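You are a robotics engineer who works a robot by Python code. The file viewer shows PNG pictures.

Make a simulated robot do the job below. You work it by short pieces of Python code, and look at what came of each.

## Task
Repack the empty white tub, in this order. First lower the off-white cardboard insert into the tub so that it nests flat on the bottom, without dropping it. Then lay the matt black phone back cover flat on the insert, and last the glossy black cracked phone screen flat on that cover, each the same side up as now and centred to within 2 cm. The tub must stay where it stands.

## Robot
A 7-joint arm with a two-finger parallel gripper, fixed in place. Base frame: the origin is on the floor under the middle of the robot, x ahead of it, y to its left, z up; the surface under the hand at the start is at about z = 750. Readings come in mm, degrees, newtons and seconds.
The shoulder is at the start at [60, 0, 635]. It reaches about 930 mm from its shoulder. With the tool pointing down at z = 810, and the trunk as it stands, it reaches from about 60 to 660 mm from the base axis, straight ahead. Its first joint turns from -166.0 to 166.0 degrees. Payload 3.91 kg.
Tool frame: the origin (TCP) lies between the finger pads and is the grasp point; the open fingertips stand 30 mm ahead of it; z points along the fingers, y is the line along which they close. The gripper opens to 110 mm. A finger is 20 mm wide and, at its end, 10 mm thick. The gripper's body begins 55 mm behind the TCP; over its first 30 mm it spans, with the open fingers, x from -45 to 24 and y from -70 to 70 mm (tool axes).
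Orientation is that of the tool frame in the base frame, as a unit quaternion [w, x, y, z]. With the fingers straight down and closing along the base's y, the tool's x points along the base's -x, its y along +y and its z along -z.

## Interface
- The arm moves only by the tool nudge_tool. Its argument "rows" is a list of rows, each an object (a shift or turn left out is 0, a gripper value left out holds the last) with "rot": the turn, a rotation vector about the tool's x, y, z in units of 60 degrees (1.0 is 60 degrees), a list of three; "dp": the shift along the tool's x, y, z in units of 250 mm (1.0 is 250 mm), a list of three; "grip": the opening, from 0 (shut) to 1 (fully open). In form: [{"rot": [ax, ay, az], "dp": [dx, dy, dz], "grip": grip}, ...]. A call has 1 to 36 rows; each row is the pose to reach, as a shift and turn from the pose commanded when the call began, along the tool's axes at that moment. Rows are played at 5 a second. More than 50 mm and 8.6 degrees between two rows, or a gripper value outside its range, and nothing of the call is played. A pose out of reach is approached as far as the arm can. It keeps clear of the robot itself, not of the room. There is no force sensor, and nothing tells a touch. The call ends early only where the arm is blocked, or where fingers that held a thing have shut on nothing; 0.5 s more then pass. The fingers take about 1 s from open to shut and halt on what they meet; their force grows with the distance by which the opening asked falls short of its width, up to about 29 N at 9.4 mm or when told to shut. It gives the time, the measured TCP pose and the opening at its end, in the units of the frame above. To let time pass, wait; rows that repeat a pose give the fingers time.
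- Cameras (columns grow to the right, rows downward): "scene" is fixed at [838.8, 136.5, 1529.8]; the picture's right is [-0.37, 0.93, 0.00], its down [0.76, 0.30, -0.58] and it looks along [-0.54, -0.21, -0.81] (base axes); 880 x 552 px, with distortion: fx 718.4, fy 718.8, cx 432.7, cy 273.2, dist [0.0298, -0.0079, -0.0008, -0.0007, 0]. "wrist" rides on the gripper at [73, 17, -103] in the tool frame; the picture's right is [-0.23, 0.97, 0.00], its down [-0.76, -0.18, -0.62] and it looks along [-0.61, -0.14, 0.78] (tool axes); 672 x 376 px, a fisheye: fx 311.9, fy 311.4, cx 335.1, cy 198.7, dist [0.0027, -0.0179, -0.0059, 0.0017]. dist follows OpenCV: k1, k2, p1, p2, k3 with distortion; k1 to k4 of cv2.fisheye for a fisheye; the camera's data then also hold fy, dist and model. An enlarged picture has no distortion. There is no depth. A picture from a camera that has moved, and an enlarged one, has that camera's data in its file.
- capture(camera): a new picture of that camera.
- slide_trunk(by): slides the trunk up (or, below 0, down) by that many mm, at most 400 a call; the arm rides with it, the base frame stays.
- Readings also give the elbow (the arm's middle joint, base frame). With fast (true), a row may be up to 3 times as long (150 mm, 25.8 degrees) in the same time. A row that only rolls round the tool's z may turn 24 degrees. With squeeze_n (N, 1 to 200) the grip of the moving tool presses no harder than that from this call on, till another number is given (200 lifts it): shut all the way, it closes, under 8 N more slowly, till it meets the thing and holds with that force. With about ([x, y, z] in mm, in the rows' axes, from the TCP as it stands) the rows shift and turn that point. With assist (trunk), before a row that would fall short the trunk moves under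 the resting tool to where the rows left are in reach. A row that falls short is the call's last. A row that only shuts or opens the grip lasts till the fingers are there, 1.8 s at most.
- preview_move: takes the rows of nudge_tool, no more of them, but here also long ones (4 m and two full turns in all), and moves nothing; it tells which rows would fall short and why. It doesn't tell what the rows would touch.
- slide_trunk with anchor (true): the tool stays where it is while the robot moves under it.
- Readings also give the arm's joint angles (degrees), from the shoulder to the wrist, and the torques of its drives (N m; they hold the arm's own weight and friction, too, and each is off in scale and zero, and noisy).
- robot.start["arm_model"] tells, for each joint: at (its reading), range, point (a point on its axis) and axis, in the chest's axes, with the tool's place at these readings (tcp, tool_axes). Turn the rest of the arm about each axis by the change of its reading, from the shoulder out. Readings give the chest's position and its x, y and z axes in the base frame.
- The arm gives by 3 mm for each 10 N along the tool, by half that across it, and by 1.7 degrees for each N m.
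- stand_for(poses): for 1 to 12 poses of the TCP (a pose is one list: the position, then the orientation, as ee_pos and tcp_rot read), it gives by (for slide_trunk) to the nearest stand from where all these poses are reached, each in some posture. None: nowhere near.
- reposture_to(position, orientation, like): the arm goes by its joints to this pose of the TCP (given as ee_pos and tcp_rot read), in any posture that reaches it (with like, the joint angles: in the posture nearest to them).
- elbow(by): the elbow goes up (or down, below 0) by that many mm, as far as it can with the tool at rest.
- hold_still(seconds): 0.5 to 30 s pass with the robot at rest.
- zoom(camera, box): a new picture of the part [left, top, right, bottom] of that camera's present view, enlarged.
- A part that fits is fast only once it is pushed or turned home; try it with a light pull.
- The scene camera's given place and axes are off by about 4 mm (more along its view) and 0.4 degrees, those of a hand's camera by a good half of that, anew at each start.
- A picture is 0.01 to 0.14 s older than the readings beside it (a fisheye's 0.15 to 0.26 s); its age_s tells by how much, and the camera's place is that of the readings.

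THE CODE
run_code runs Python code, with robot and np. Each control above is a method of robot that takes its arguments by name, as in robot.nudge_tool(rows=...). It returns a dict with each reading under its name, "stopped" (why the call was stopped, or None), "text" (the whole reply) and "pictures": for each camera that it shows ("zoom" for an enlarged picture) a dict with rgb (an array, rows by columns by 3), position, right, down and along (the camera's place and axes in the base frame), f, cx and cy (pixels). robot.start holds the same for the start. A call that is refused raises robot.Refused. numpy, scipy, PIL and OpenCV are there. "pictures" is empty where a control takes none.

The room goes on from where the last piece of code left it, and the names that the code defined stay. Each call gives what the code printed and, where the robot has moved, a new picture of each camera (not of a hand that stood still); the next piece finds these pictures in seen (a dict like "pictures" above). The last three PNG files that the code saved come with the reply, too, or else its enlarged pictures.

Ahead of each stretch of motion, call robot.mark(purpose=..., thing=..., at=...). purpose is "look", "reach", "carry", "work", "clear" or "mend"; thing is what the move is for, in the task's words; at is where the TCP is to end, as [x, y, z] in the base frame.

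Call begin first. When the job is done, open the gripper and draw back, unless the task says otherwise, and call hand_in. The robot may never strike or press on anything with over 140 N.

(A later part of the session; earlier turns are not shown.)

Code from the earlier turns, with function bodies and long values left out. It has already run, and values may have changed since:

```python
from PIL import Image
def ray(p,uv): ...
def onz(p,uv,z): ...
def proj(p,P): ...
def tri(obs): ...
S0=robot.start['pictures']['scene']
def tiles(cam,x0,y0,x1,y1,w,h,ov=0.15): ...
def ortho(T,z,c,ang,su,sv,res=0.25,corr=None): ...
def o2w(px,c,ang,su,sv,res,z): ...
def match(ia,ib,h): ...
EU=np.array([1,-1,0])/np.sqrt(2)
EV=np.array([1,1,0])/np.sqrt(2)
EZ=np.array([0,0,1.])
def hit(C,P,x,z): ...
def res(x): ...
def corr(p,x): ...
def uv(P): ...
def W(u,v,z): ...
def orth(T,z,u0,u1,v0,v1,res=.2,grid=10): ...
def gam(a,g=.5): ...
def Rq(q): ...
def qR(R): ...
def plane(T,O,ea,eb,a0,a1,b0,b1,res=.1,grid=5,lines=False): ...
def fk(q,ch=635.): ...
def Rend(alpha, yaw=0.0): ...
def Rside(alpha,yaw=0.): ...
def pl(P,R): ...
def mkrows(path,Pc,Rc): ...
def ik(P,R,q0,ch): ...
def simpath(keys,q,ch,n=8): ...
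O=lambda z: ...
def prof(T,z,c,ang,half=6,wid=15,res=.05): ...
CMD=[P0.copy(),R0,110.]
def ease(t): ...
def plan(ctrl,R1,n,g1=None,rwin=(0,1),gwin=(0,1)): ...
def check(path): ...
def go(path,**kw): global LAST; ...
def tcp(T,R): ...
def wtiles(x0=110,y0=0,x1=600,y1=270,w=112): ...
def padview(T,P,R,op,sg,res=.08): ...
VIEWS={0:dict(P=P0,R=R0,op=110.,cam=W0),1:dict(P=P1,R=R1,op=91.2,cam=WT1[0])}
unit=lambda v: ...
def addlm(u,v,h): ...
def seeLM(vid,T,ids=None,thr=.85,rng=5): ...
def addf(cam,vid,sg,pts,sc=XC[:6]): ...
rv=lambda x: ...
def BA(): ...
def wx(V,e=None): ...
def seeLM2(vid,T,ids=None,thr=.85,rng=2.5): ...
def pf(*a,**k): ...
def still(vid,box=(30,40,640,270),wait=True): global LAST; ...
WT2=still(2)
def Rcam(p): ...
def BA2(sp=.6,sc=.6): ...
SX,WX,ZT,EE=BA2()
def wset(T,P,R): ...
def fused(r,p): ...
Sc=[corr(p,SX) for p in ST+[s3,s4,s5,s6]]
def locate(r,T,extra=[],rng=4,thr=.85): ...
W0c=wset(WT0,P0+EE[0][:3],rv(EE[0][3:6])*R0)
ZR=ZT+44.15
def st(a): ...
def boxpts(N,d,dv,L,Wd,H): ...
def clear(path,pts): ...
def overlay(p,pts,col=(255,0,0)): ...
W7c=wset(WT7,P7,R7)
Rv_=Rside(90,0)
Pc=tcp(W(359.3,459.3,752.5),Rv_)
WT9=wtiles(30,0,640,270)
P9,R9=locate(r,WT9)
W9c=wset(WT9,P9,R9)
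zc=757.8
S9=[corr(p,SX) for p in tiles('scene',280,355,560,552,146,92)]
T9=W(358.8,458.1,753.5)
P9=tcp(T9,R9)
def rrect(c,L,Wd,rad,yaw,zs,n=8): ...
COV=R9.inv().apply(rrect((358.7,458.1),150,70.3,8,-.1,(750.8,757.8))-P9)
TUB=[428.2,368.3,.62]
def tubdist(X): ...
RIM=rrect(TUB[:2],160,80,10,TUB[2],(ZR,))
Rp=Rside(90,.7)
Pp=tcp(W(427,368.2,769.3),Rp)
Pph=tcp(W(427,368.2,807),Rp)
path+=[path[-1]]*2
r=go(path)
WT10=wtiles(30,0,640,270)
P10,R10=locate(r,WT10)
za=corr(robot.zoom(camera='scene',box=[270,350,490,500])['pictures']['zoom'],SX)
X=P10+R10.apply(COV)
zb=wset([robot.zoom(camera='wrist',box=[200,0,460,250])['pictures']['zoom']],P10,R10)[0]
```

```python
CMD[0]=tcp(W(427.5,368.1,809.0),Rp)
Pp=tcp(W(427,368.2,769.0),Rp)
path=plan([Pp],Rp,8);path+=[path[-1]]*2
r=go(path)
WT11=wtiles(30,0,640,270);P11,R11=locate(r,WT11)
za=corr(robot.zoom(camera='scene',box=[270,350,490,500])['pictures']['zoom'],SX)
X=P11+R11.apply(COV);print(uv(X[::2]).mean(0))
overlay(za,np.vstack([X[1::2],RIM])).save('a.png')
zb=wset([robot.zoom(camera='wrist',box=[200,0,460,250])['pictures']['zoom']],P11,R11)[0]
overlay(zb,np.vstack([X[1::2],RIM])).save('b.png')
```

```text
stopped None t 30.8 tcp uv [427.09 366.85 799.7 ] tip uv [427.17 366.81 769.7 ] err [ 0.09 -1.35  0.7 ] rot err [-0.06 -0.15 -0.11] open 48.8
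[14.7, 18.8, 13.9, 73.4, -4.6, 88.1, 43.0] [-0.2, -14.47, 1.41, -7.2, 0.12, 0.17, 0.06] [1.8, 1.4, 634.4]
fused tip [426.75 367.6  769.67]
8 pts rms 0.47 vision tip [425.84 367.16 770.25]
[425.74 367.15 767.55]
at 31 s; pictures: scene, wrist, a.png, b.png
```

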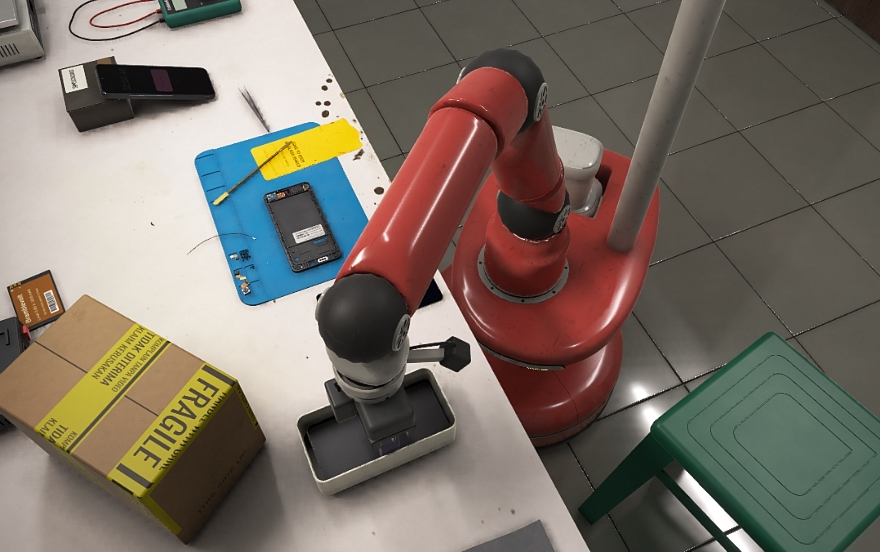

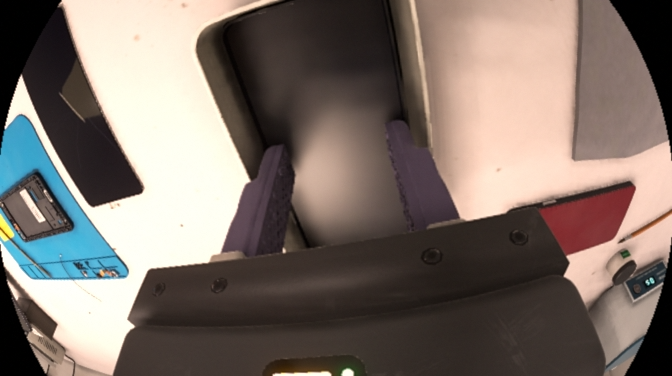

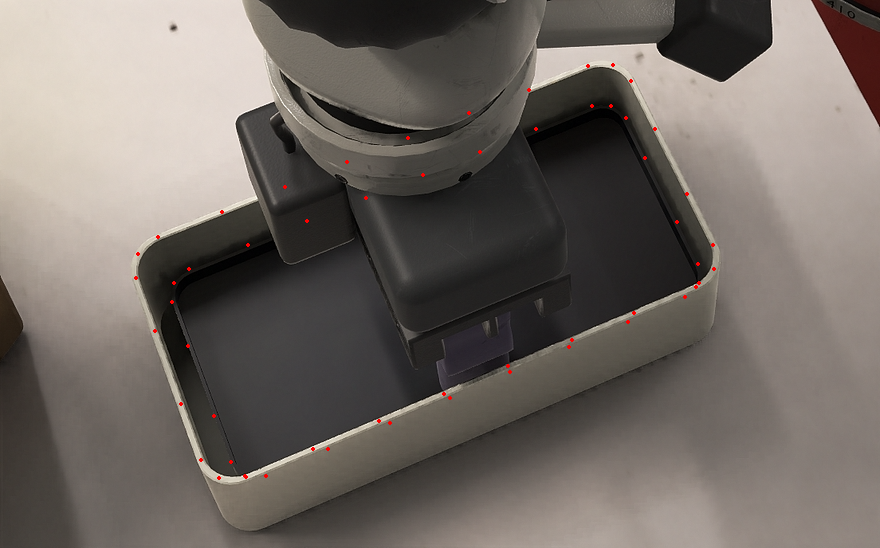

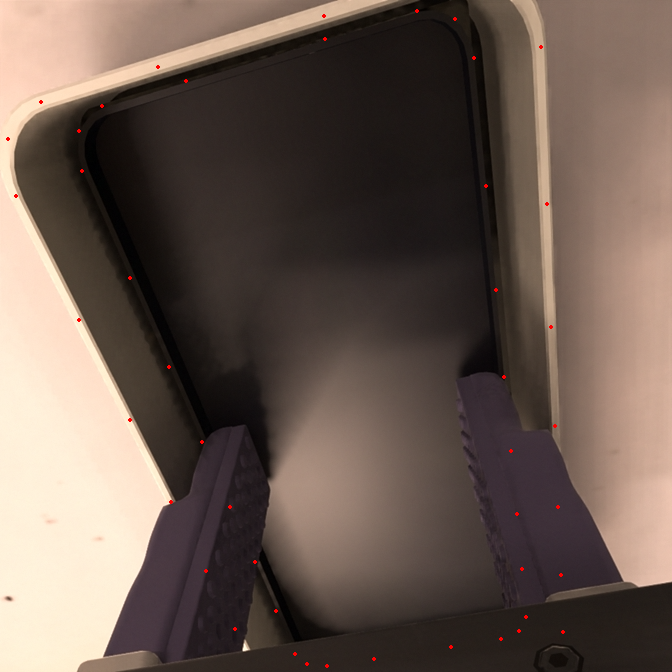

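```python
W10c=wset(WT10,P10,R10);W11c=wset(WT11,P11,R11)
W2c=wset(WT2,VIEWS[2]['P']+EE[2][:3],rv(EE[2][3:6])*VIEWS[2]['R'])
zs=ZT+3
for n,T in(('S',Sc),('W0',W0c),('W7',W7c),('W10',W10c),('W2',W2c)):
    print(n,'near',pf(T,zs,(285,185),0,4,8),'far',pf(T,zs,(435,205),0,4,8))
    print(n,'-v',pf(T,zs,(305,157),90,4,6),pf(T,zs,(410,157),90,4,8))
    print(n,'+v',pf(T,zs,(305,227),90,6,6),pf(T,zs,(418,227),90,6,6))
Image.fromarray(gam(np.vstack([orth(T,zs,275,445,147,237,.2) for T in (Sc,W7c)]),.45)).save('o.png')
Image.fromarray(gam(np.vstack([plane(T,W(0,227.4,0),EU,EZ,275,345,744,760,.07,5,True) for T in (W7c,W10c)]+[plane(W2c,W(284.7,0,0),EV,EZ,150,220,744,760,.07,5,True)]),.45)).save('o2.png')
```

```text
S near [(-2.05, -15.1), (-0.85, -43.4)] far [(0.0, 53.9)]
S -v [(-1.35, -60.3)] [(-1.3, -62.0)]
S +v [(0.75, 18.2), (1.6, -3.6), (2.7, 18.7)] [(0.75, 23.2), (1.9, 5.2), (2.8, 10.6)]
W0 near [(-2.8, -16.9), (-0.8, -22.3)] far [(-0.25, 43.4)]
W0 -v [(-1.45, -38.1)] [(-1.4, -53.0)]
W0 +v [(-0.2, 21.1), (1.1, 5.2)] [(-0.3, 24.8)]
W7 near [(-2.6, -22.1), (-0.85, -32.1)] far [(-0.45, 46.6)]
W7 -v [(-1.05, -43.4)] [(-0.95, -48.6)]
W7 +v [(-0.15, -20.1), (1.0, 17.2), (2.6, 4.3), (3.35, 9.0)] [(-0.3, 16.0), (0.15, -15.0), (1.1, 18.4), (2.65, 8.1), (3.4, 10.6)]
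W10 near [(-1.65, -22.6), (-0.75, -32.9)] far [(-0.3, 50.7)]
W10 -v [(-1.0, -29.3)] [(-0.95, -37.7)]
W10 +v [(0.75, 9.9), (2.25, 12.8), (3.45, 6.8)] [(1.0, 20.3), (2.45, 6.6), (3.2, 9.7)]
W2 near [(-3.75, -7.3), (-2.3, -15.6), (-1.5, -4.9), (-1.05, 8.9), (-0.7, -2.7)] far [(-3.65, -0.1), (-3.35, -0.1), (-2.75, -0.1)]
W2 -v [(-1.2, -62.5)] [(-3.6, -0.0), (-2.7, -0.0), (-2.35, 0.1), (-1.95, -0.1), (-1.15, 0.0), (-0.5, 0.1), (0.0, 0.0), (0.35, 0.1), (0.9, -0.0), (1.25, 0.1), (1.7, 0.1), (2.2, -0.1), (2.55, 0.0), (2.9, 0.0), (3.6, 0.1)]
W2 +v [(-0.1, 20.9), (0.4, 12.4), (0.9, -7.7), (1.75, 8.6)] [(-5.8, -0.1), (-5.35, -0.0), (-4.95, 0.1), (-4.3, -0.1), (-4.05, 0.1), (-3.6, -0.1), (-3.2, -0.1), (-2.8, 0.1), (-1.8, -0.1), (-1.05, -0.1), (-0.75, 0.0), (-0.4, -0.0), (-0.1, 0.1), (0.15, -0.1), (0.6, 0.0), (0.85, -0.0), (1.2, 0.1), (1.75, -0.1), (2.35, 0.1), (2.6, -0.0), (3.2, -0.1), (3.65, 0.0), (3.95, 0.0), (4.35, -0.1), (5.35, -0.1), (5.75, 0.1)]
at 31 s; pictures: o.png, o2.png
```

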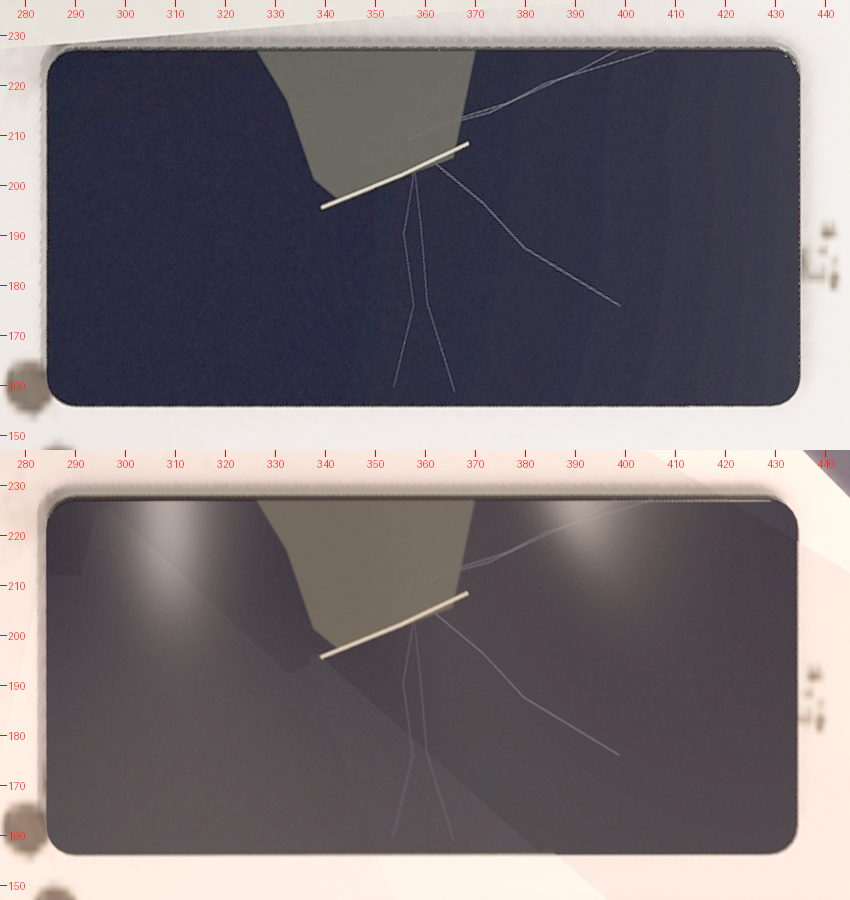

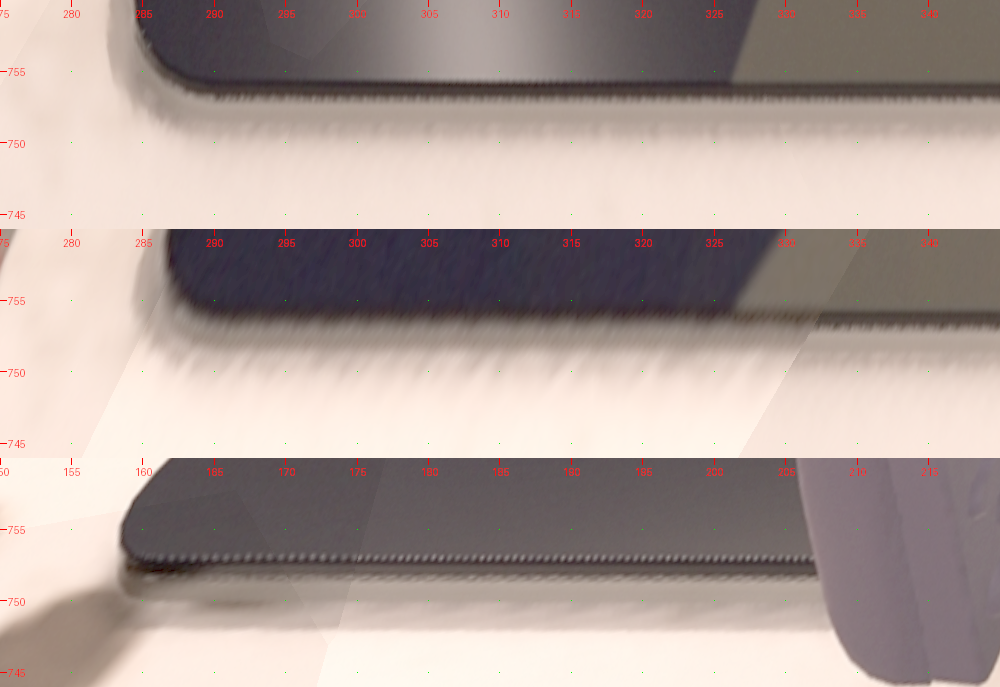

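```python
CMD[0]=tcp(W(426.4,367.7,769.4),Rp)
robot.mark(purpose='clear',thing='matt black phone back cover',at=[float(x) for x in CMD[0]])
r=go([(CMD[0],Rp,38)])
Rs=Rside(90,.1);Ps=tcp(W(297.5,191.3,751.1),Rs);Psh=Ps+[0,0,8]
robot.mark(purpose='reach',thing='glossy black cracked phone screen',at=[float(x) for x in Ps])
path=plan([CMD[0]+[0,0,25],CMD[0]+[0,0,55],(CMD[0]+Psh)/2+[0,0,75],Psh+[0,0,50],Psh],Rs,16,84,gwin=(.35,.75));path+=[path[-1]]*2
cl=[]
for P,R,g in path:
    F=np.array([[x,s*(g/2+y),30] for x in(-10,0,10) for y in (0,5,10) for s in(-1,1)]);cl.append(round(float(tubdist(P+R.apply(F)).min())))
print(cl);assert min(cl)>=7 and check(path)
r=go(path)
WT12=wtiles(30,0,640,270);P12,R12=locate(r,WT12)
S12=[corr(p,SX) for p in tiles('scene',280,355,470,505,146,92)]
Image.fromarray(gam(orth(S12,773.8,335,525,315,420,.2),.6)).save('o.png')
SCRW=rrect((359.5,191.3),150.6,71,6,0,(750.8,753.8))
zb=wset([robot.zoom(camera='wrist',box=[220,70,470,260])['pictures']['zoom']],P12,R12)[0]
overlay(zb,SCRW[1::2]).save('b.png')
```

```text
stopped None t 31.4 tcp uv [425.96 367.55 796.8 ] tip uv [426.06 367.47 766.8 ] err [-0.44 -0.15 -2.6 ] rot err [-0.17 -0.19 -0.11] open 37.3
[14.6, 18.8, 13.9, 73.6, -4.6, 88.0, 43.1] [0.07, -16.46, 1.52, -8.33, 0.05, 0.06, 0.03] [2.0, 1.4, 634.2]
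[9, 9, 9, 21, 30, 40, 39, 39, 44, 56, 71, 83, 92, 95, 96, 96, 96, 96]
max step 29.7 0.05852709660484276
every row is in reach
stopped None t 35.8 tcp uv [297.06 188.87 786.5 ] tip uv [297.22 188.94 756.5 ] err [-0.44 -2.43 -2.6 ] rot err [ 0.13 -0.32 -0.13] open 83.8
[22.3, -14.2, 5.7, 113.0, 1.4, 80.7, 28.1] [0.18, -4.57, 0.58, -8.8, 0.02, -0.06, 0.06] [1.9, 1.0, 634.8]
fused tip [297.17 189.51 755.85]
6 pts rms 0.77 vision tip [297.53 190.54 756.98]
at 36 s; pictures: scene, wrist, o.png, b.png
```

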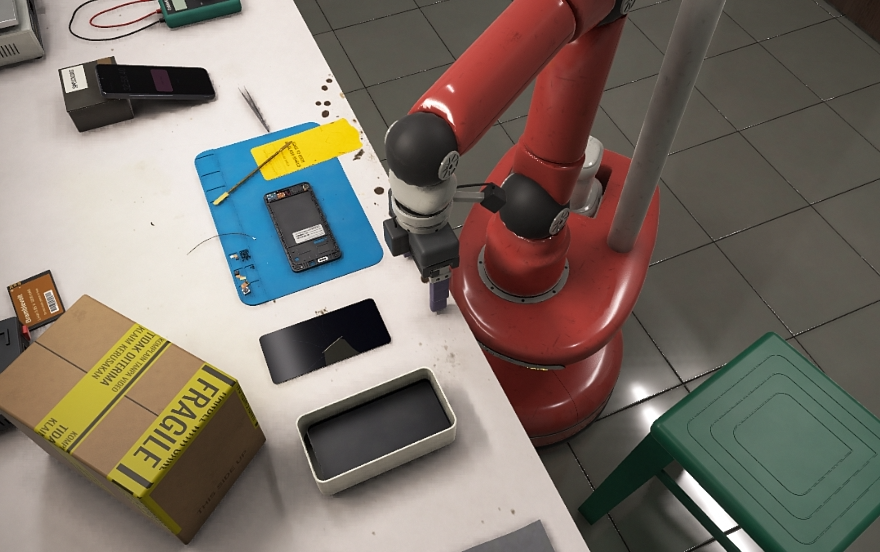

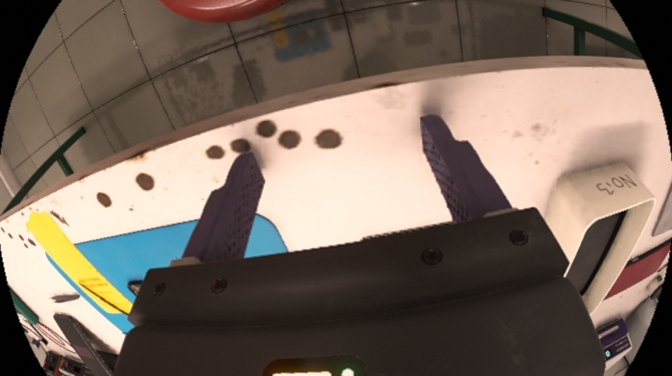

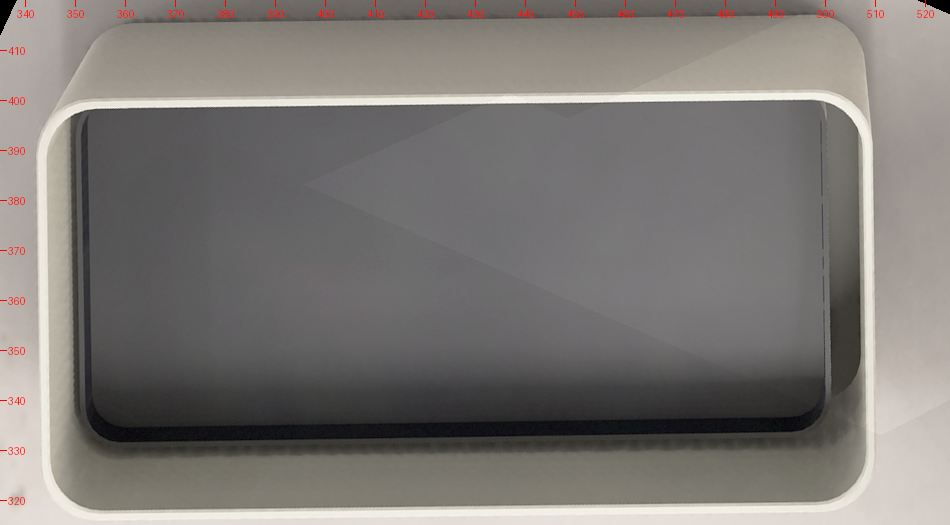

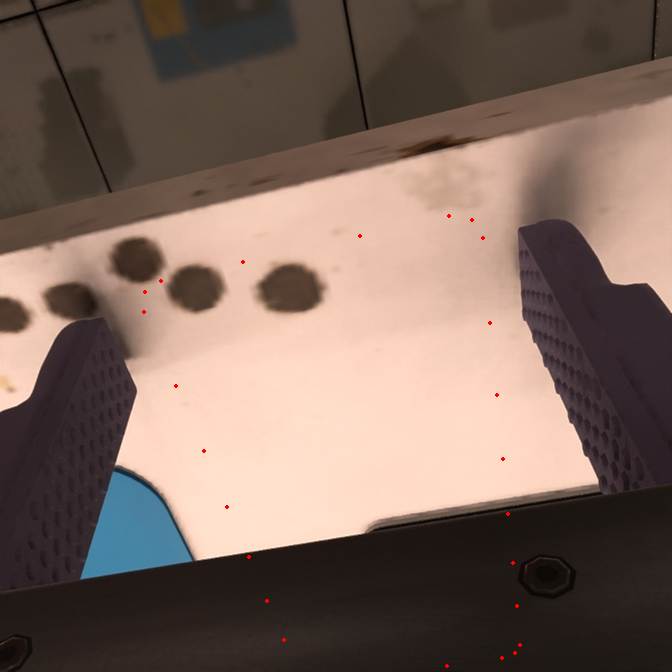

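```python
S13=[corr(p,SX) for p in tiles('scene',240,270,470,420,146,92)]
Image.fromarray(gam(orth(S13,zs,270,540,120,340,.28),.6)).save('o.png')
d=np.abs(seen['scene']['rgb'].astype(int)-S0['rgb'].astype(int)).max(2)
Image.fromarray(np.clip(d*3,0,255).astype(np.uint8)).save('d.png')
for n,T in(('now',S12),):
    print(n,'tub far',pf(T,ZR,(510,370),0,4,8))
    print(n,'tub -v',pf(T,ZR,(380,329),90,5,5),pf(T,ZR,(490,329),90,5,5))
    print('cover',pf(T,773.8,(380,333),90,4,8),pf(T,773.8,(470,333),90,4,8),pf(T,773.8,(351,367),0,4,8),pf(T,773.8,(500,367),0,4,8))
```

```text
now tub far [(-3.35, 23.6), (-2.5, 30.7), (-0.6, -21.8)]
now tub -v [(-2.3, 8.4), (-0.95, -19.5), (-0.35, -32.4)] [(-1.0, 10.6), (0.35, -23.3), (0.95, -32.3)]
cover [(-3.75, -2.6), (-2.05, 1.2), (-1.05, -6.1), (1.95, 2.8)] [(-2.95, -5.2), (-0.7, 1.0), (0.35, -6.4), (3.35, 2.9)] [(-2.3, -7.8), (-1.7, -17.6), (-0.5, 7.9), (0.55, -9.4), (1.9, 7.9)] [(-0.65, -6.3), (-0.25, 6.6), (0.75, -8.5)]
at 36 s; pictures: o.png, d.png
```

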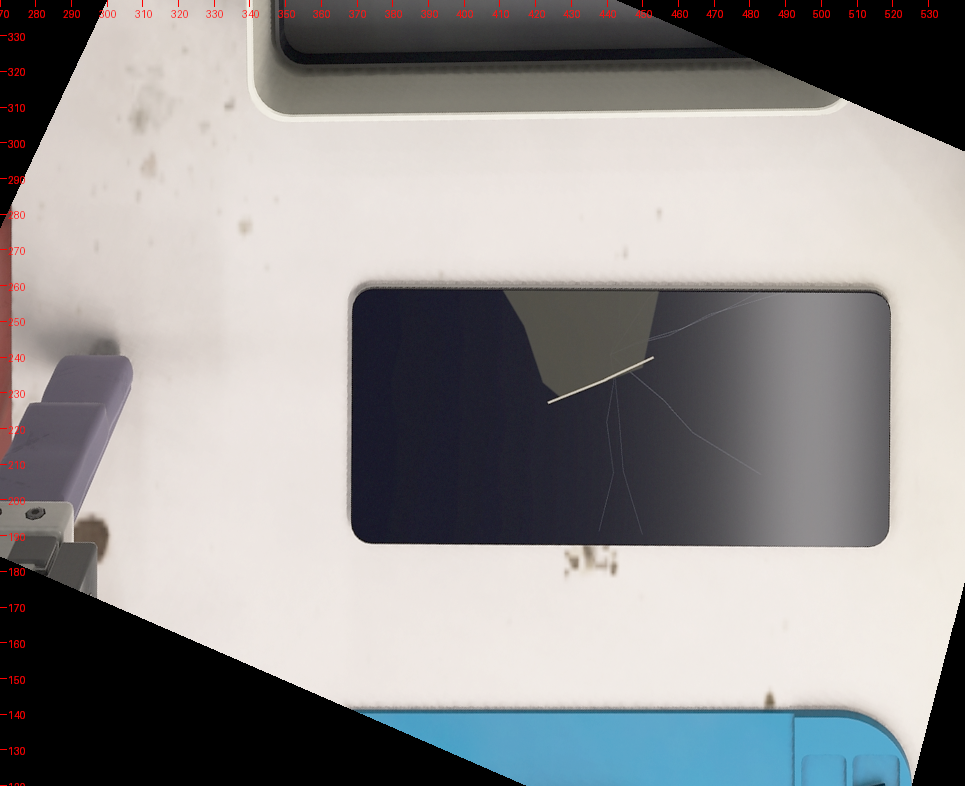

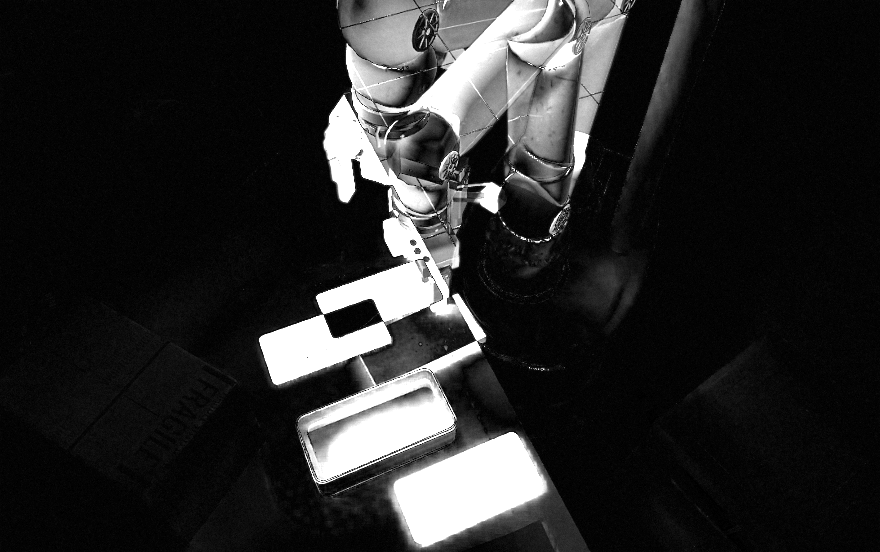

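```python
def meas_screen(T):
    print('near',pf(T,zs,(368.5,223),0,4,8),'far',pf(T,zs,(519,223),0,4,8),'-v',pf(T,zs,(395,187.5),90,4,6),pf(T,zs,(495,187.5),90,4,8))
meas_screen(S13)
CMD[0]=tcp(W(297.4,190.4,756.7),Rs)
Rs2=Rside(90.3,-.33);Ps=tcp(W(381.8,223.4,751.1),Rs2);Psh=Ps+[0,0,6]
robot.mark(purpose='mend',thing='glossy black cracked phone screen',at=[float(x) for x in Ps])
path=plan([CMD[0]+W(8,8,14),Psh+W(-15,0,16),Psh],Rs2,8);path+=[path[-1]]*2
r=go(path)
WT14=wtiles(30,0,640,270);P14,R14=locate(r,WT14)
S14=[corr(p,SX) for p in tiles('scene',240,270,470,420,146,92)];meas_screen(S14)
SCRW=rrect((443.8,222.9),150.6,71,6,-.45,(750.8,753.8))
zb=wset([robot.zoom(camera='wrist',box=[220,70,470,260])['pictures']['zoom']],P14,R14)[0]
overlay(zb,SCRW[1::2]).save('b.png')
```

```text
near [(-1.45, -22.5), (-0.25, -39.4)] far [(0.15, 53.5)] -v [(0.15, -62.8)] [(-0.5, -45.0)]
stopped None t 38.5 tcp uv [382.76 223.94 786.1 ] tip uv [382.71 224.05 756.1 ] err [ 0.8   0.54 -1.  ] rot err [ 0.21 -0.21 -0.32] open 83.8
[22.5, 0.1, 5.3, 99.0, 0.3, 80.9, 28.4] [0.26, -10.68, 0.64, -8.39, 0.08, 0.06, 0.01] [2.4, 0.8, 634.8]
fused tip [382.5  224.45 755.84]
9 pts rms 0.79 vision tip [383.15 226.19 756.84]
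near [(-3.4, 1.3), (-2.85, -0.9), (-0.35, 0.6), (0.4, -1.2), (2.15, -2.2), (3.0, -1.5)] far [(0.15, 53.5)] -v [(0.1, -32.2)] [(-0.5, -44.5)]
at 39 s; pictures: scene, wrist, b.png
```

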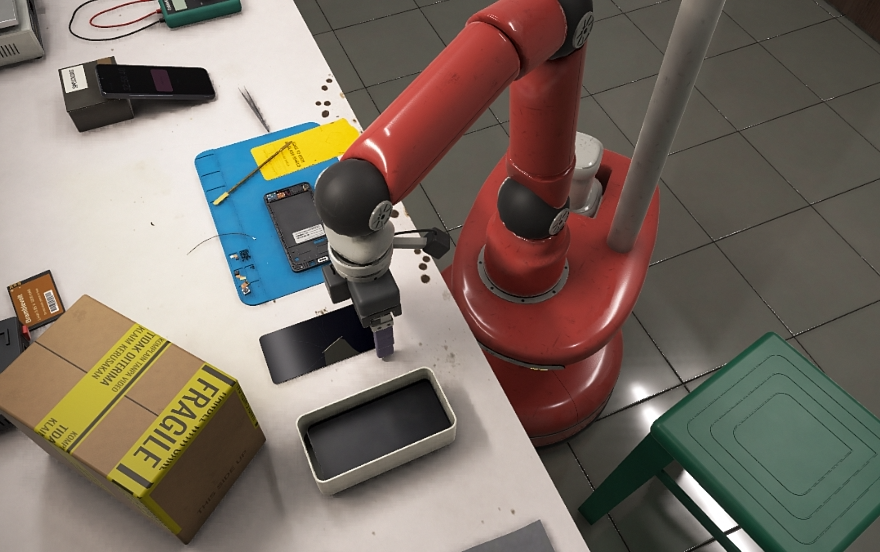

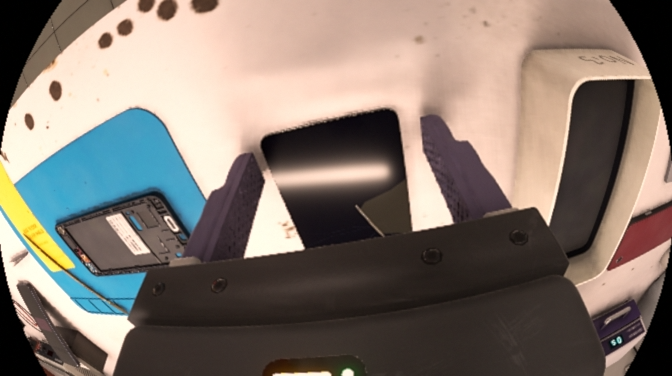

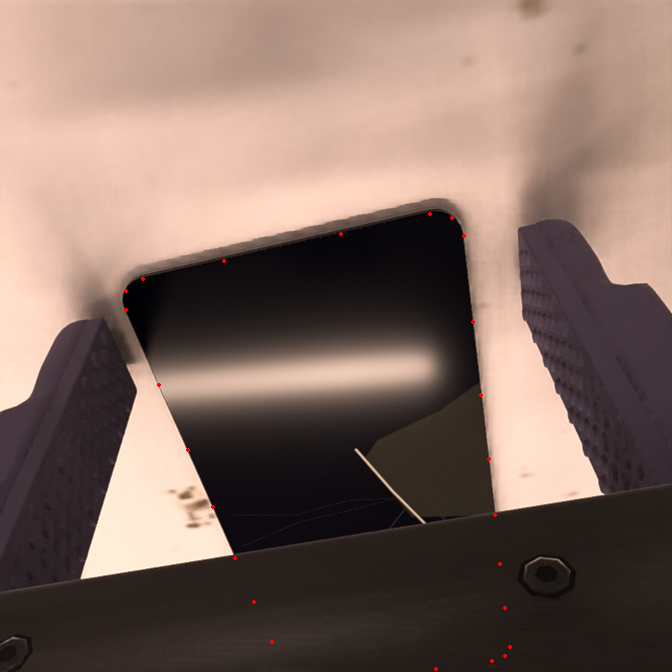

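```python
CMD[0]=tcp(W(383.1,225.9,756.8),Rs2)
Ps=tcp(W(381.8,223.4,751.3),Rs2)
robot.mark(purpose='reach',thing='glossy black cracked phone screen',at=[float(x) for x in Ps])
path=plan([Ps],Rs2,3,78);path+=[path[-1]]*2
r=go(path)
WT15=wtiles(30,0,640,270);P15,R15=locate(r,WT15)
tz=(P15+R15.apply([0,0,30]))[2]
if tz<752.1:
    r=go([(Ps,Rs2,0),(Ps,Rs2,0)],squeeze_n=18)
    WT15=wtiles(30,0,640,270);P15,R15=locate(r,WT15)
S15=[corr(p,SX) for p in tiles('scene',240,270,470,420,146,92)];meas_screen(S15)
zb=wset([robot.zoom(camera='wrist',box=[220,70,470,260])['pictures']['zoom']],P15,R15)[0]
overlay(zb,SCRW[1::2]).save('b.png')
Image.fromarray(robot.zoom(camera='scene',box=[340,310,430,380])['pictures']['zoom']['rgb']).save('a.png')
```

```text
stopped None t 39.6 tcp uv [380.21 221.82 781.9 ] tip uv [380.11 221.91 751.9 ] err [-1.75 -1.58  0.6 ] rot err [ 0.17 -0.11 -0.32] open 79.7
[22.5, -0.3, 5.3, 100.2, 0.3, 80.2, 28.3] [0.14, -10.19, 0.6, -9.1, 0.08, 0.04, 0.08] [2.4, 0.8, 634.8]
fused tip [380.55 222.47 751.51]
8 pts rms 0.57 vision tip [380.1  223.44 752.38]
near [(-3.7, -1.6), (-2.2, 1.2), (-1.15, 0.9), (-0.65, 0.9), (0.25, -1.1), (0.6, -1.0), (1.35, -0.9)] far [(0.15, 53.4)] -v [(0.15, -42.8)] [(-0.5, -44.5)]
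at 40 s; pictures: scene, wrist, b.png, a.png
```

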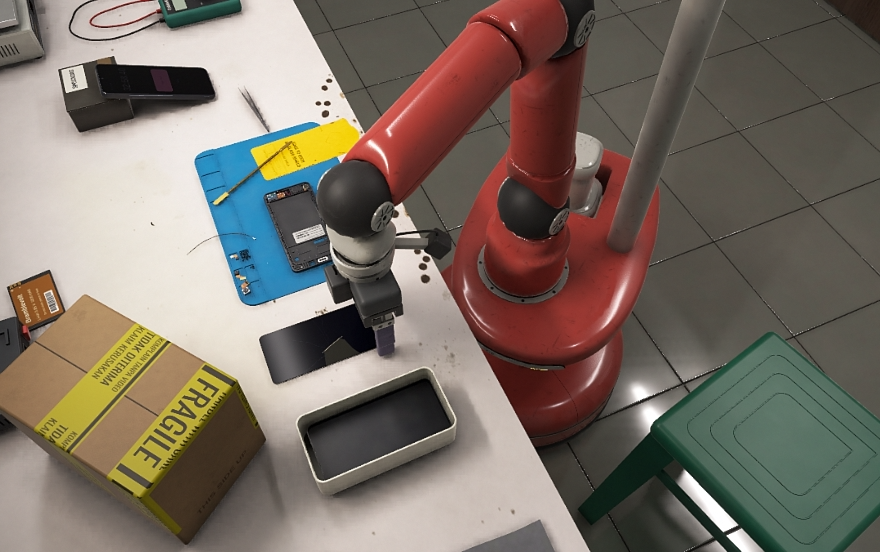

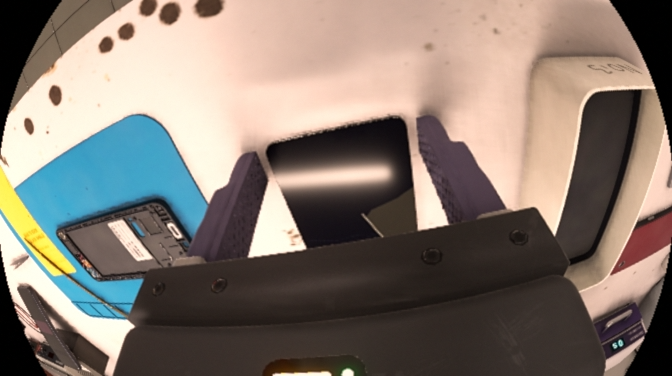

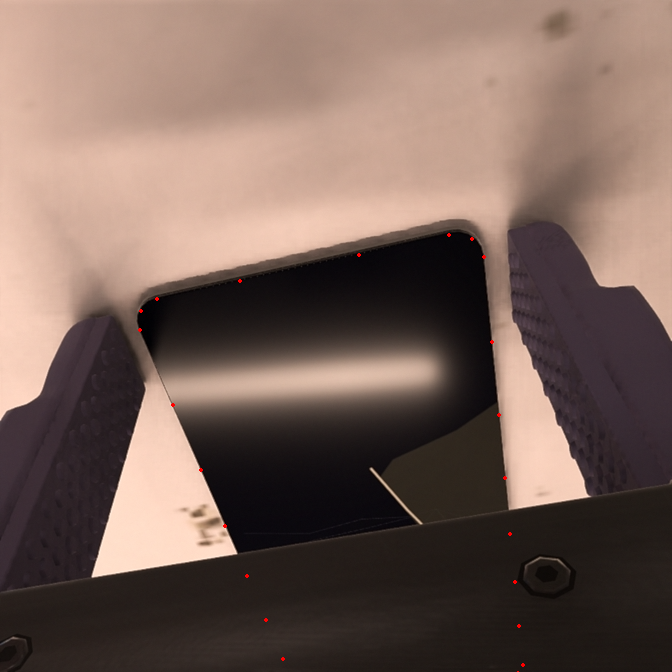

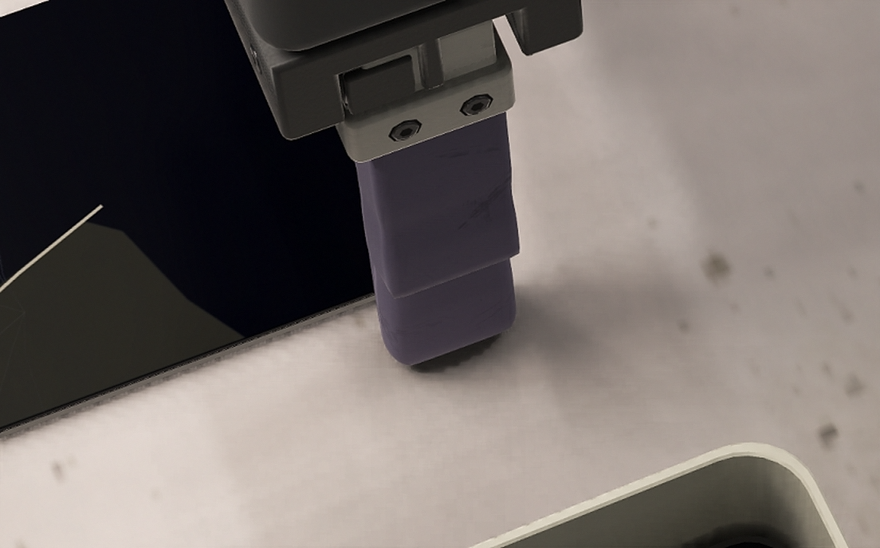

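```python
Ps=CMD[0]+W(1.0,0,-1.0)
r=go([(Ps,Rs2,None),(Ps,Rs2,0),(Ps,Rs2,0)],squeeze_n=18)
WT15=wtiles(30,0,640,270);P15,R15=locate(r,WT15)
S15=[corr(p,SX) for p in tiles('scene',240,270,470,420,146,92)];meas_screen(S15)
W15c=wset(WT15,P15,R15);print('W near',pf(W15c,zs,(368.5,223),0,4,8),'-v',pf(W15c,zs,(410,187.5),90,4,6),'+v',pf(W15c,zs,(410,258.5),90,4,6))
zb=wset([robot.zoom(camera='wrist',box=[220,70,470,260])['pictures']['zoom']],P15,R15)[0];zb15=zb
overlay(zb,SCRW[1::2]).save('b.png')
Image.fromarray(robot.zoom(camera='scene',box=[340,310,430,380])['pictures']['zoom']['rgb']).save('a.png')
```

```text
stopped None t 40.7 tcp uv [382.76 223.66 779.9 ] tip uv [382.51 223.62 749.9 ] err [-0.2   0.26 -0.4 ] rot err [-0.07  0.17 -0.21] open 70.1
[22.5, 0.0, 5.3, 100.0, 0.1, 80.3, 28.4] [-0.06, -10.72, 0.82, -8.67, 0.08, -0.01, 0.03] [2.4, 0.8, 634.8]
fused tip [381.8  223.69 750.35]
8 pts rms 0.58 vision tip [381.53 223.84 751.91]
near [(-3.65, 1.1), (-2.9, 0.7), (-2.4, -0.8), (-1.55, -1.4), (-0.45, 1.5), (0.7, -0.6), (1.35, -0.7), (2.0, 1.7), (2.8, -0.8)] far [(0.25, 51.7)] -v [(0.55, -31.7)] [(-0.55, -43.3)]
W near [(-3.2, -27.3), (-1.85, -4.1), (-0.85, -14.8), (-0.3, -6.9)] -v [(0.5, -67.1)] +v [(0.75, 39.2), (1.35, 8.1)]
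at 41 s; pictures: scene, wrist, b.png, a.png
```

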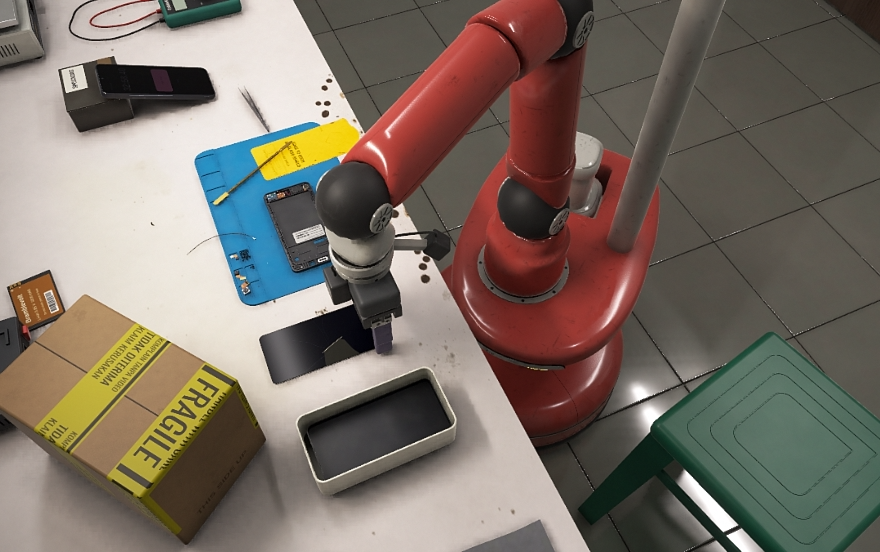

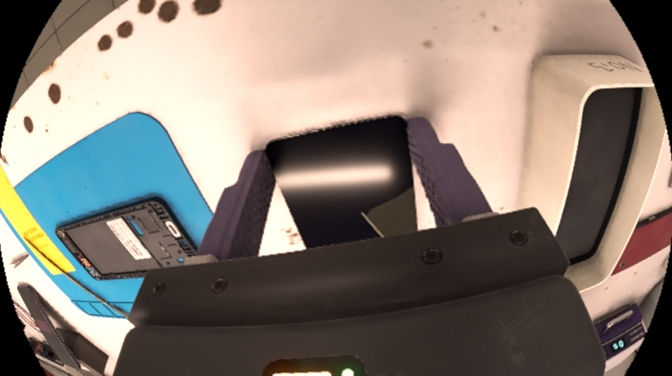

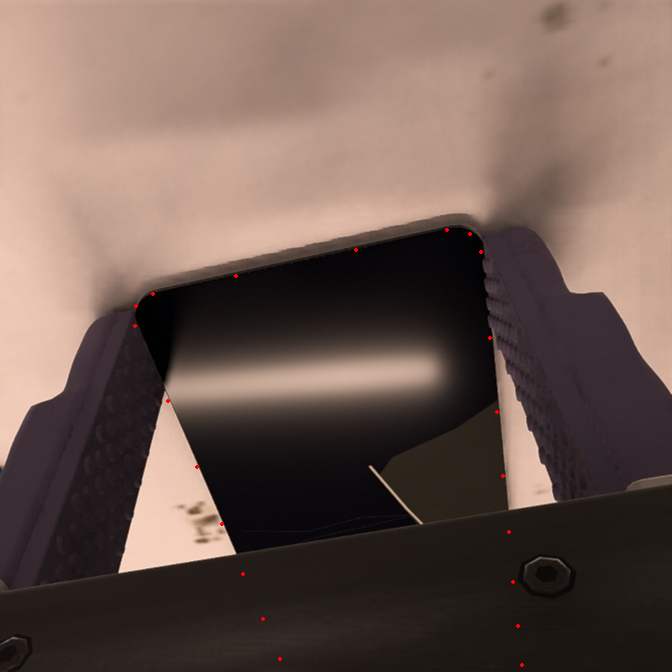

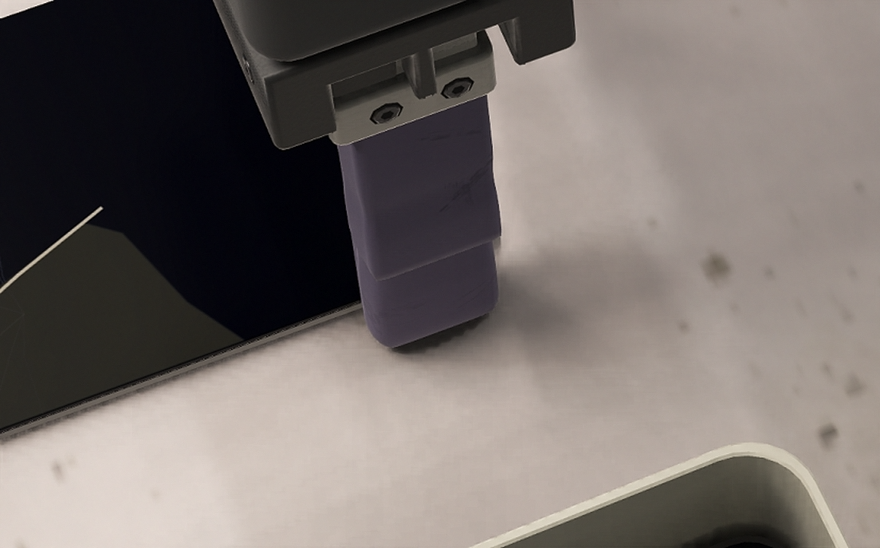

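```python
SCR=R15.inv().apply(rrect((443.9,223.05),150.6,71,6,-.6,(750.8,753.8))-P15)
Rq_=Rside(99.8,1.0);Pq=tcp(W(366,367.0,797.6),Rq_)
robot.mark(purpose='carry',thing='glossy black cracked phone screen',at=[float(x) for x in Pq])
CMD[0]=tcp(W(381.6,223.8,751.6),Rs2)
r=go(plan([CMD[0]+[0,0,14]],Rs2,4))
S16=[corr(p,SX) for p in tiles('scene',240,270,470,420,146,92)]
z_=zs+14
print('far',pf(S16,z_,(519,223),0,4,8),'-v',pf(S16,z_,(415,187.5),90,8,6),pf(S16,z_,(505,187.5),90,8,6))
zb=wset([robot.zoom(camera='wrist',box=[220,70,470,260])['pictures']['zoom']],P15,R15)[0]
overlay(zb,(P15+R15.apply(SCR))[1::2]).save('b.png')
```

```text
stopped None t 41.8 tcp uv [381.91 221.82 793.9 ] tip uv [381.8  221.77 763.9 ] err [ 0.15 -1.98 -1.7 ] rot err [-0.09 -0.09 -0.21] open 70.1
[22.5, -0.3, 5.2, 98.1, 0.2, 82.5, 28.3] [-0.12, -10.34, 0.65, -8.75, 0.05, 0.08, 0.06] [2.4, 0.8, 634.8]
far [(-0.75, 52.2)] -v [(-7.8, 14.0), (-0.1, -62.9)] [(-1.1, -49.4)]
at 42 s; pictures: scene, wrist, b.png
```

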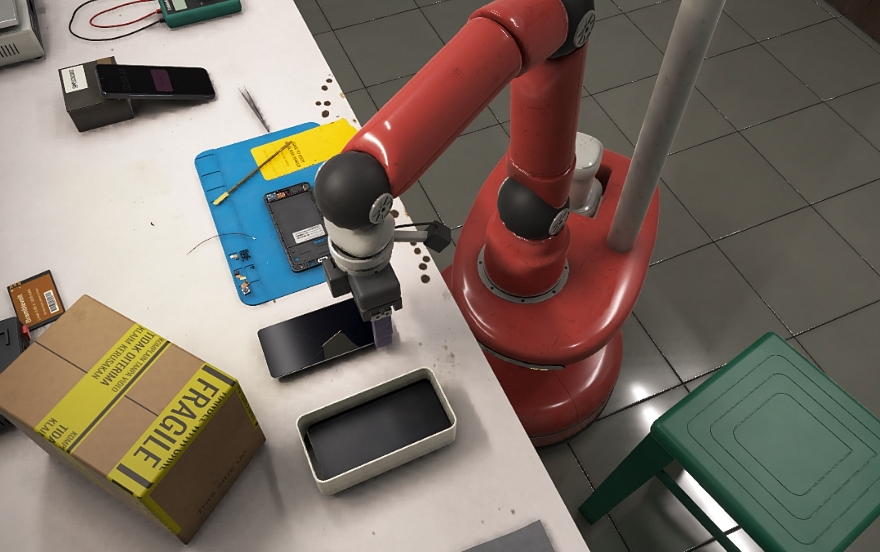

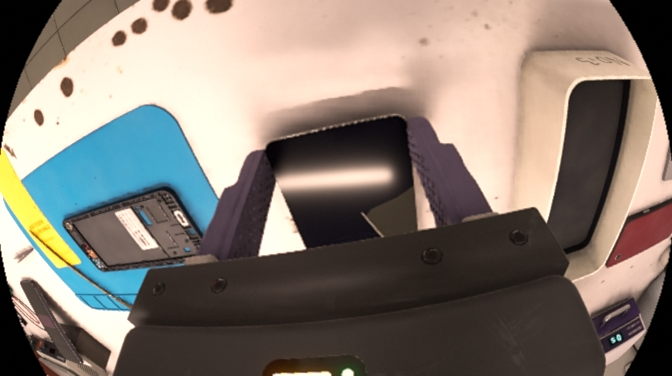

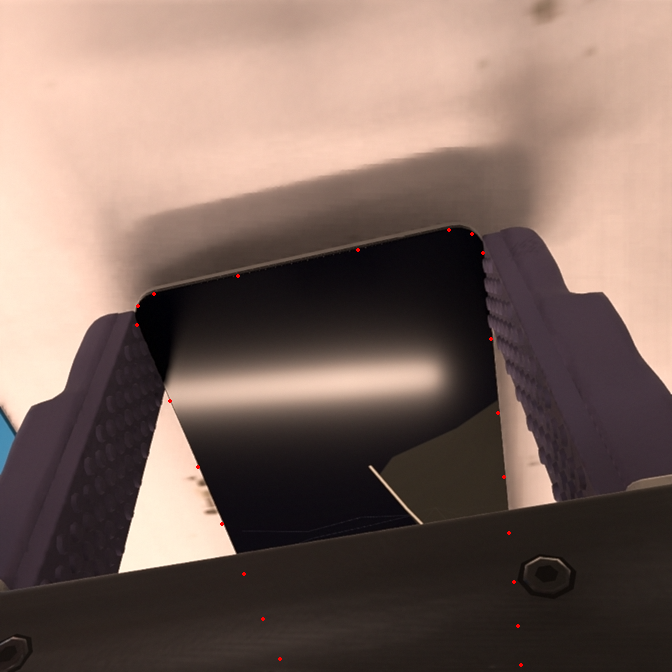

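```python
Rh=Rside(97.3,1.1);Ph=tcp(W(365,365.9,822),Rh)
path=plan([CMD[0]+[0,0,62],Ph+[0,0,14],Ph],Rh,14,rwin=(.4,1));path+=[path[-1]]*2
clear(path,SCR);assert check(path)
r=go(path)
WT17=wtiles(30,0,640,270);P17,R17=locate(r,WT17)
X=P17+R17.apply(SCR)
def ends(X):
    q=uv(X[::2]);far=q[[0,11]].mean(0);near=q[[5,6]].mean(0);print('far',far,'near',near,'yaw',np.degrees(np.arctan2(far[1]-near[1],far[0]-near[0])).round(2),'roll dz',(q[0]-q[11])[2].round(2))
ends(X)
za=corr(robot.zoom(camera='scene',box=[270,350,490,500])['pictures']['zoom'],SX)
overlay(za,np.vstack([X[1::2],RIM])).save('a.png')
zb=wset([robot.zoom(camera='wrist',box=[220,50,470,260])['pictures']['zoom']],P17,R17)[0]
overlay(zb,np.vstack([X[1::2],RIM])).save('b.png')
```

```text
[67, 67, 65, 60, 53, 43, 36, 33, 31, 28, 23, 18, 13, 10, 10, 10]
max step 20.6 1.3198740386013375
every row is in reach
stopped None t 45.1 tcp uv [369.32 363.52 849.6 ] tip uv [365.64 363.46 819.83] err [ 0.51 -2.45 -2.16] rot err [-0.01 -0.25 -0.24] open 70.1
[11.6, 15.4, 12.2, 69.6, 1.8, 100.3, 44.7] [-0.19, -14.9, 1.4, -8.6, 0.09, 0.19, 0.08] [1.5, -0.5, 633.7]
fused tip [364.94 363.99 820.44]
9 pts rms 0.49 vision tip [365.03 363.03 821.38]
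far [501.63 365.04 804.27] near [352.07 362.69 821.78] yaw 0.9 roll dz 0.09
at 45 s; pictures: scene, wrist, a.png, b.png
```

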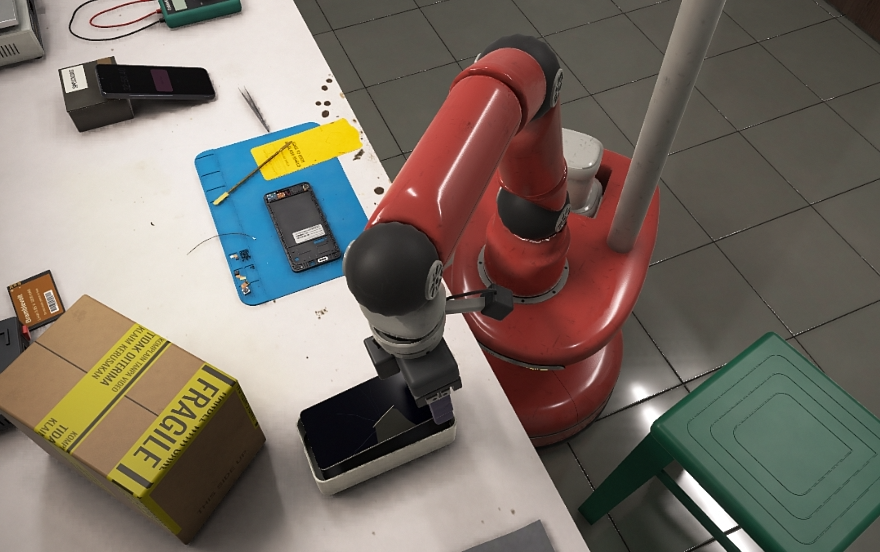

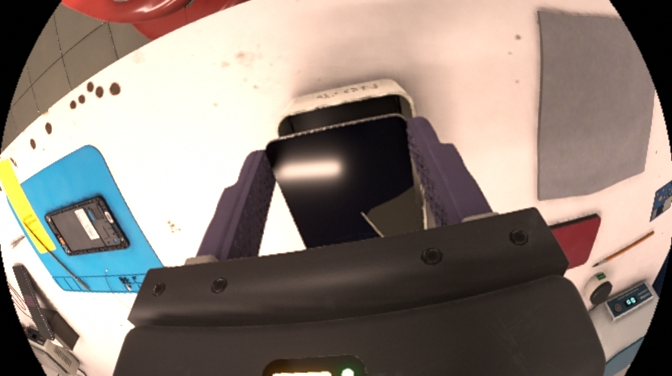

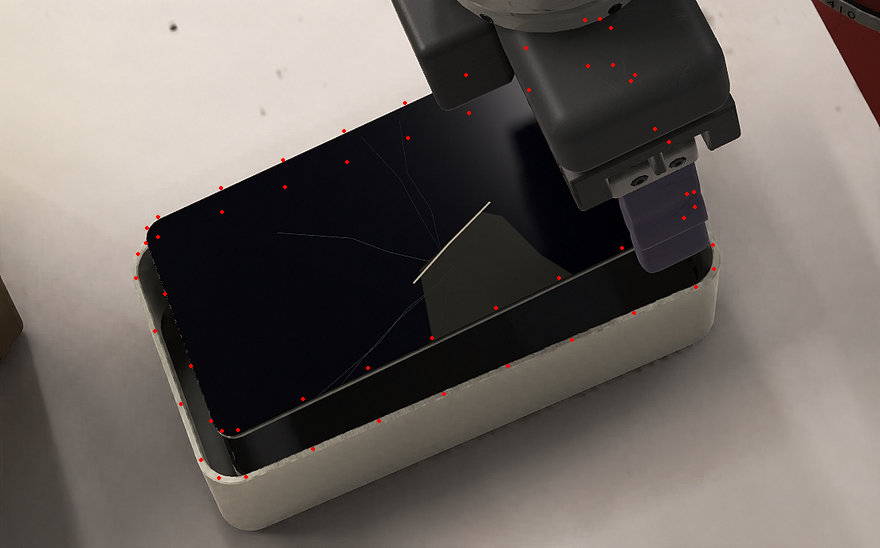

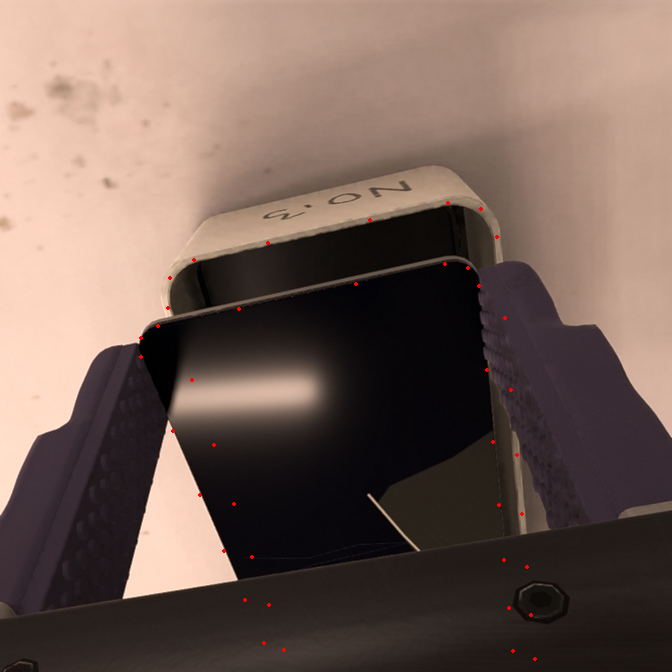

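```python
CMD[0]=tcp(W(365.0,363.4,821.2),Rh)
Rq_=Rside(100.5,1.1);Pq=tcp(W(366.3,365.9,798.8),Rq_)
path=plan([CMD[0]+W(0,2.5,-3),Pq+[0,0,2.8]],Rq_,7);path+=[path[-1]]*2
clear(path,SCR)
r=go(path)
def look_scr():
    T=wtiles(30,0,640,270);P,R=locate(LAST,T)
    X=P+R.apply(SCR);ends(X)
    za=corr(robot.zoom(camera='scene',box=[280,360,470,500])['pictures']['zoom'],SX)
    overlay(dict(za,rgb=gam(za['rgb'],.6)),np.vstack([X[1::2],RIM])).save('a.png')
    zb=wset([robot.zoom(camera='wrist',box=[220,50,470,260])['pictures']['zoom']],P,R)[0]
    overlay(dict(zb,rgb=gam(zb['rgb'],.6)),np.vstack([X[1::2],RIM])).save('b.png')
    S=[corr(p,SX) for p in tiles('scene',280,355,470,505,146,92)]
    Image.fromarray(gam(np.hstack([orth(q,776,455,515,320,405,.13,5) for q in (S12,S)]),.5)).save('o.png')
    return P,R,T,S
P18,R18,WT18,S18=look_scr()
```

```text
[8, 5, 2, 2, 2, 2, 2, 2, 2]
stopped None t 47.0 tcp uv [372.15 365.36 830.9 ] tip uv [366.8  365.43 801.38] err [ 0.38 -0.64 -0.2 ] rot err [ 0.3  -0.22 -0.24] open 70.1
[12.3, 16.7, 12.1, 71.3, 3.8, 99.4, 43.9] [-0.28, -15.57, 1.31, -8.65, 0.14, 0.26, 0.1] [1.6, -0.5, 633.7]
fused tip [367.03 365.9  801.37]
8 pts rms 0.47 vision tip [366.13 365.44 802.23]
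far [501.59 367.5  777.7 ] near [353.21 365.1  803.33] yaw 0.93 roll dz 0.37
at 47 s; pictures: scene, wrist, a.png, b.png, o.png
```

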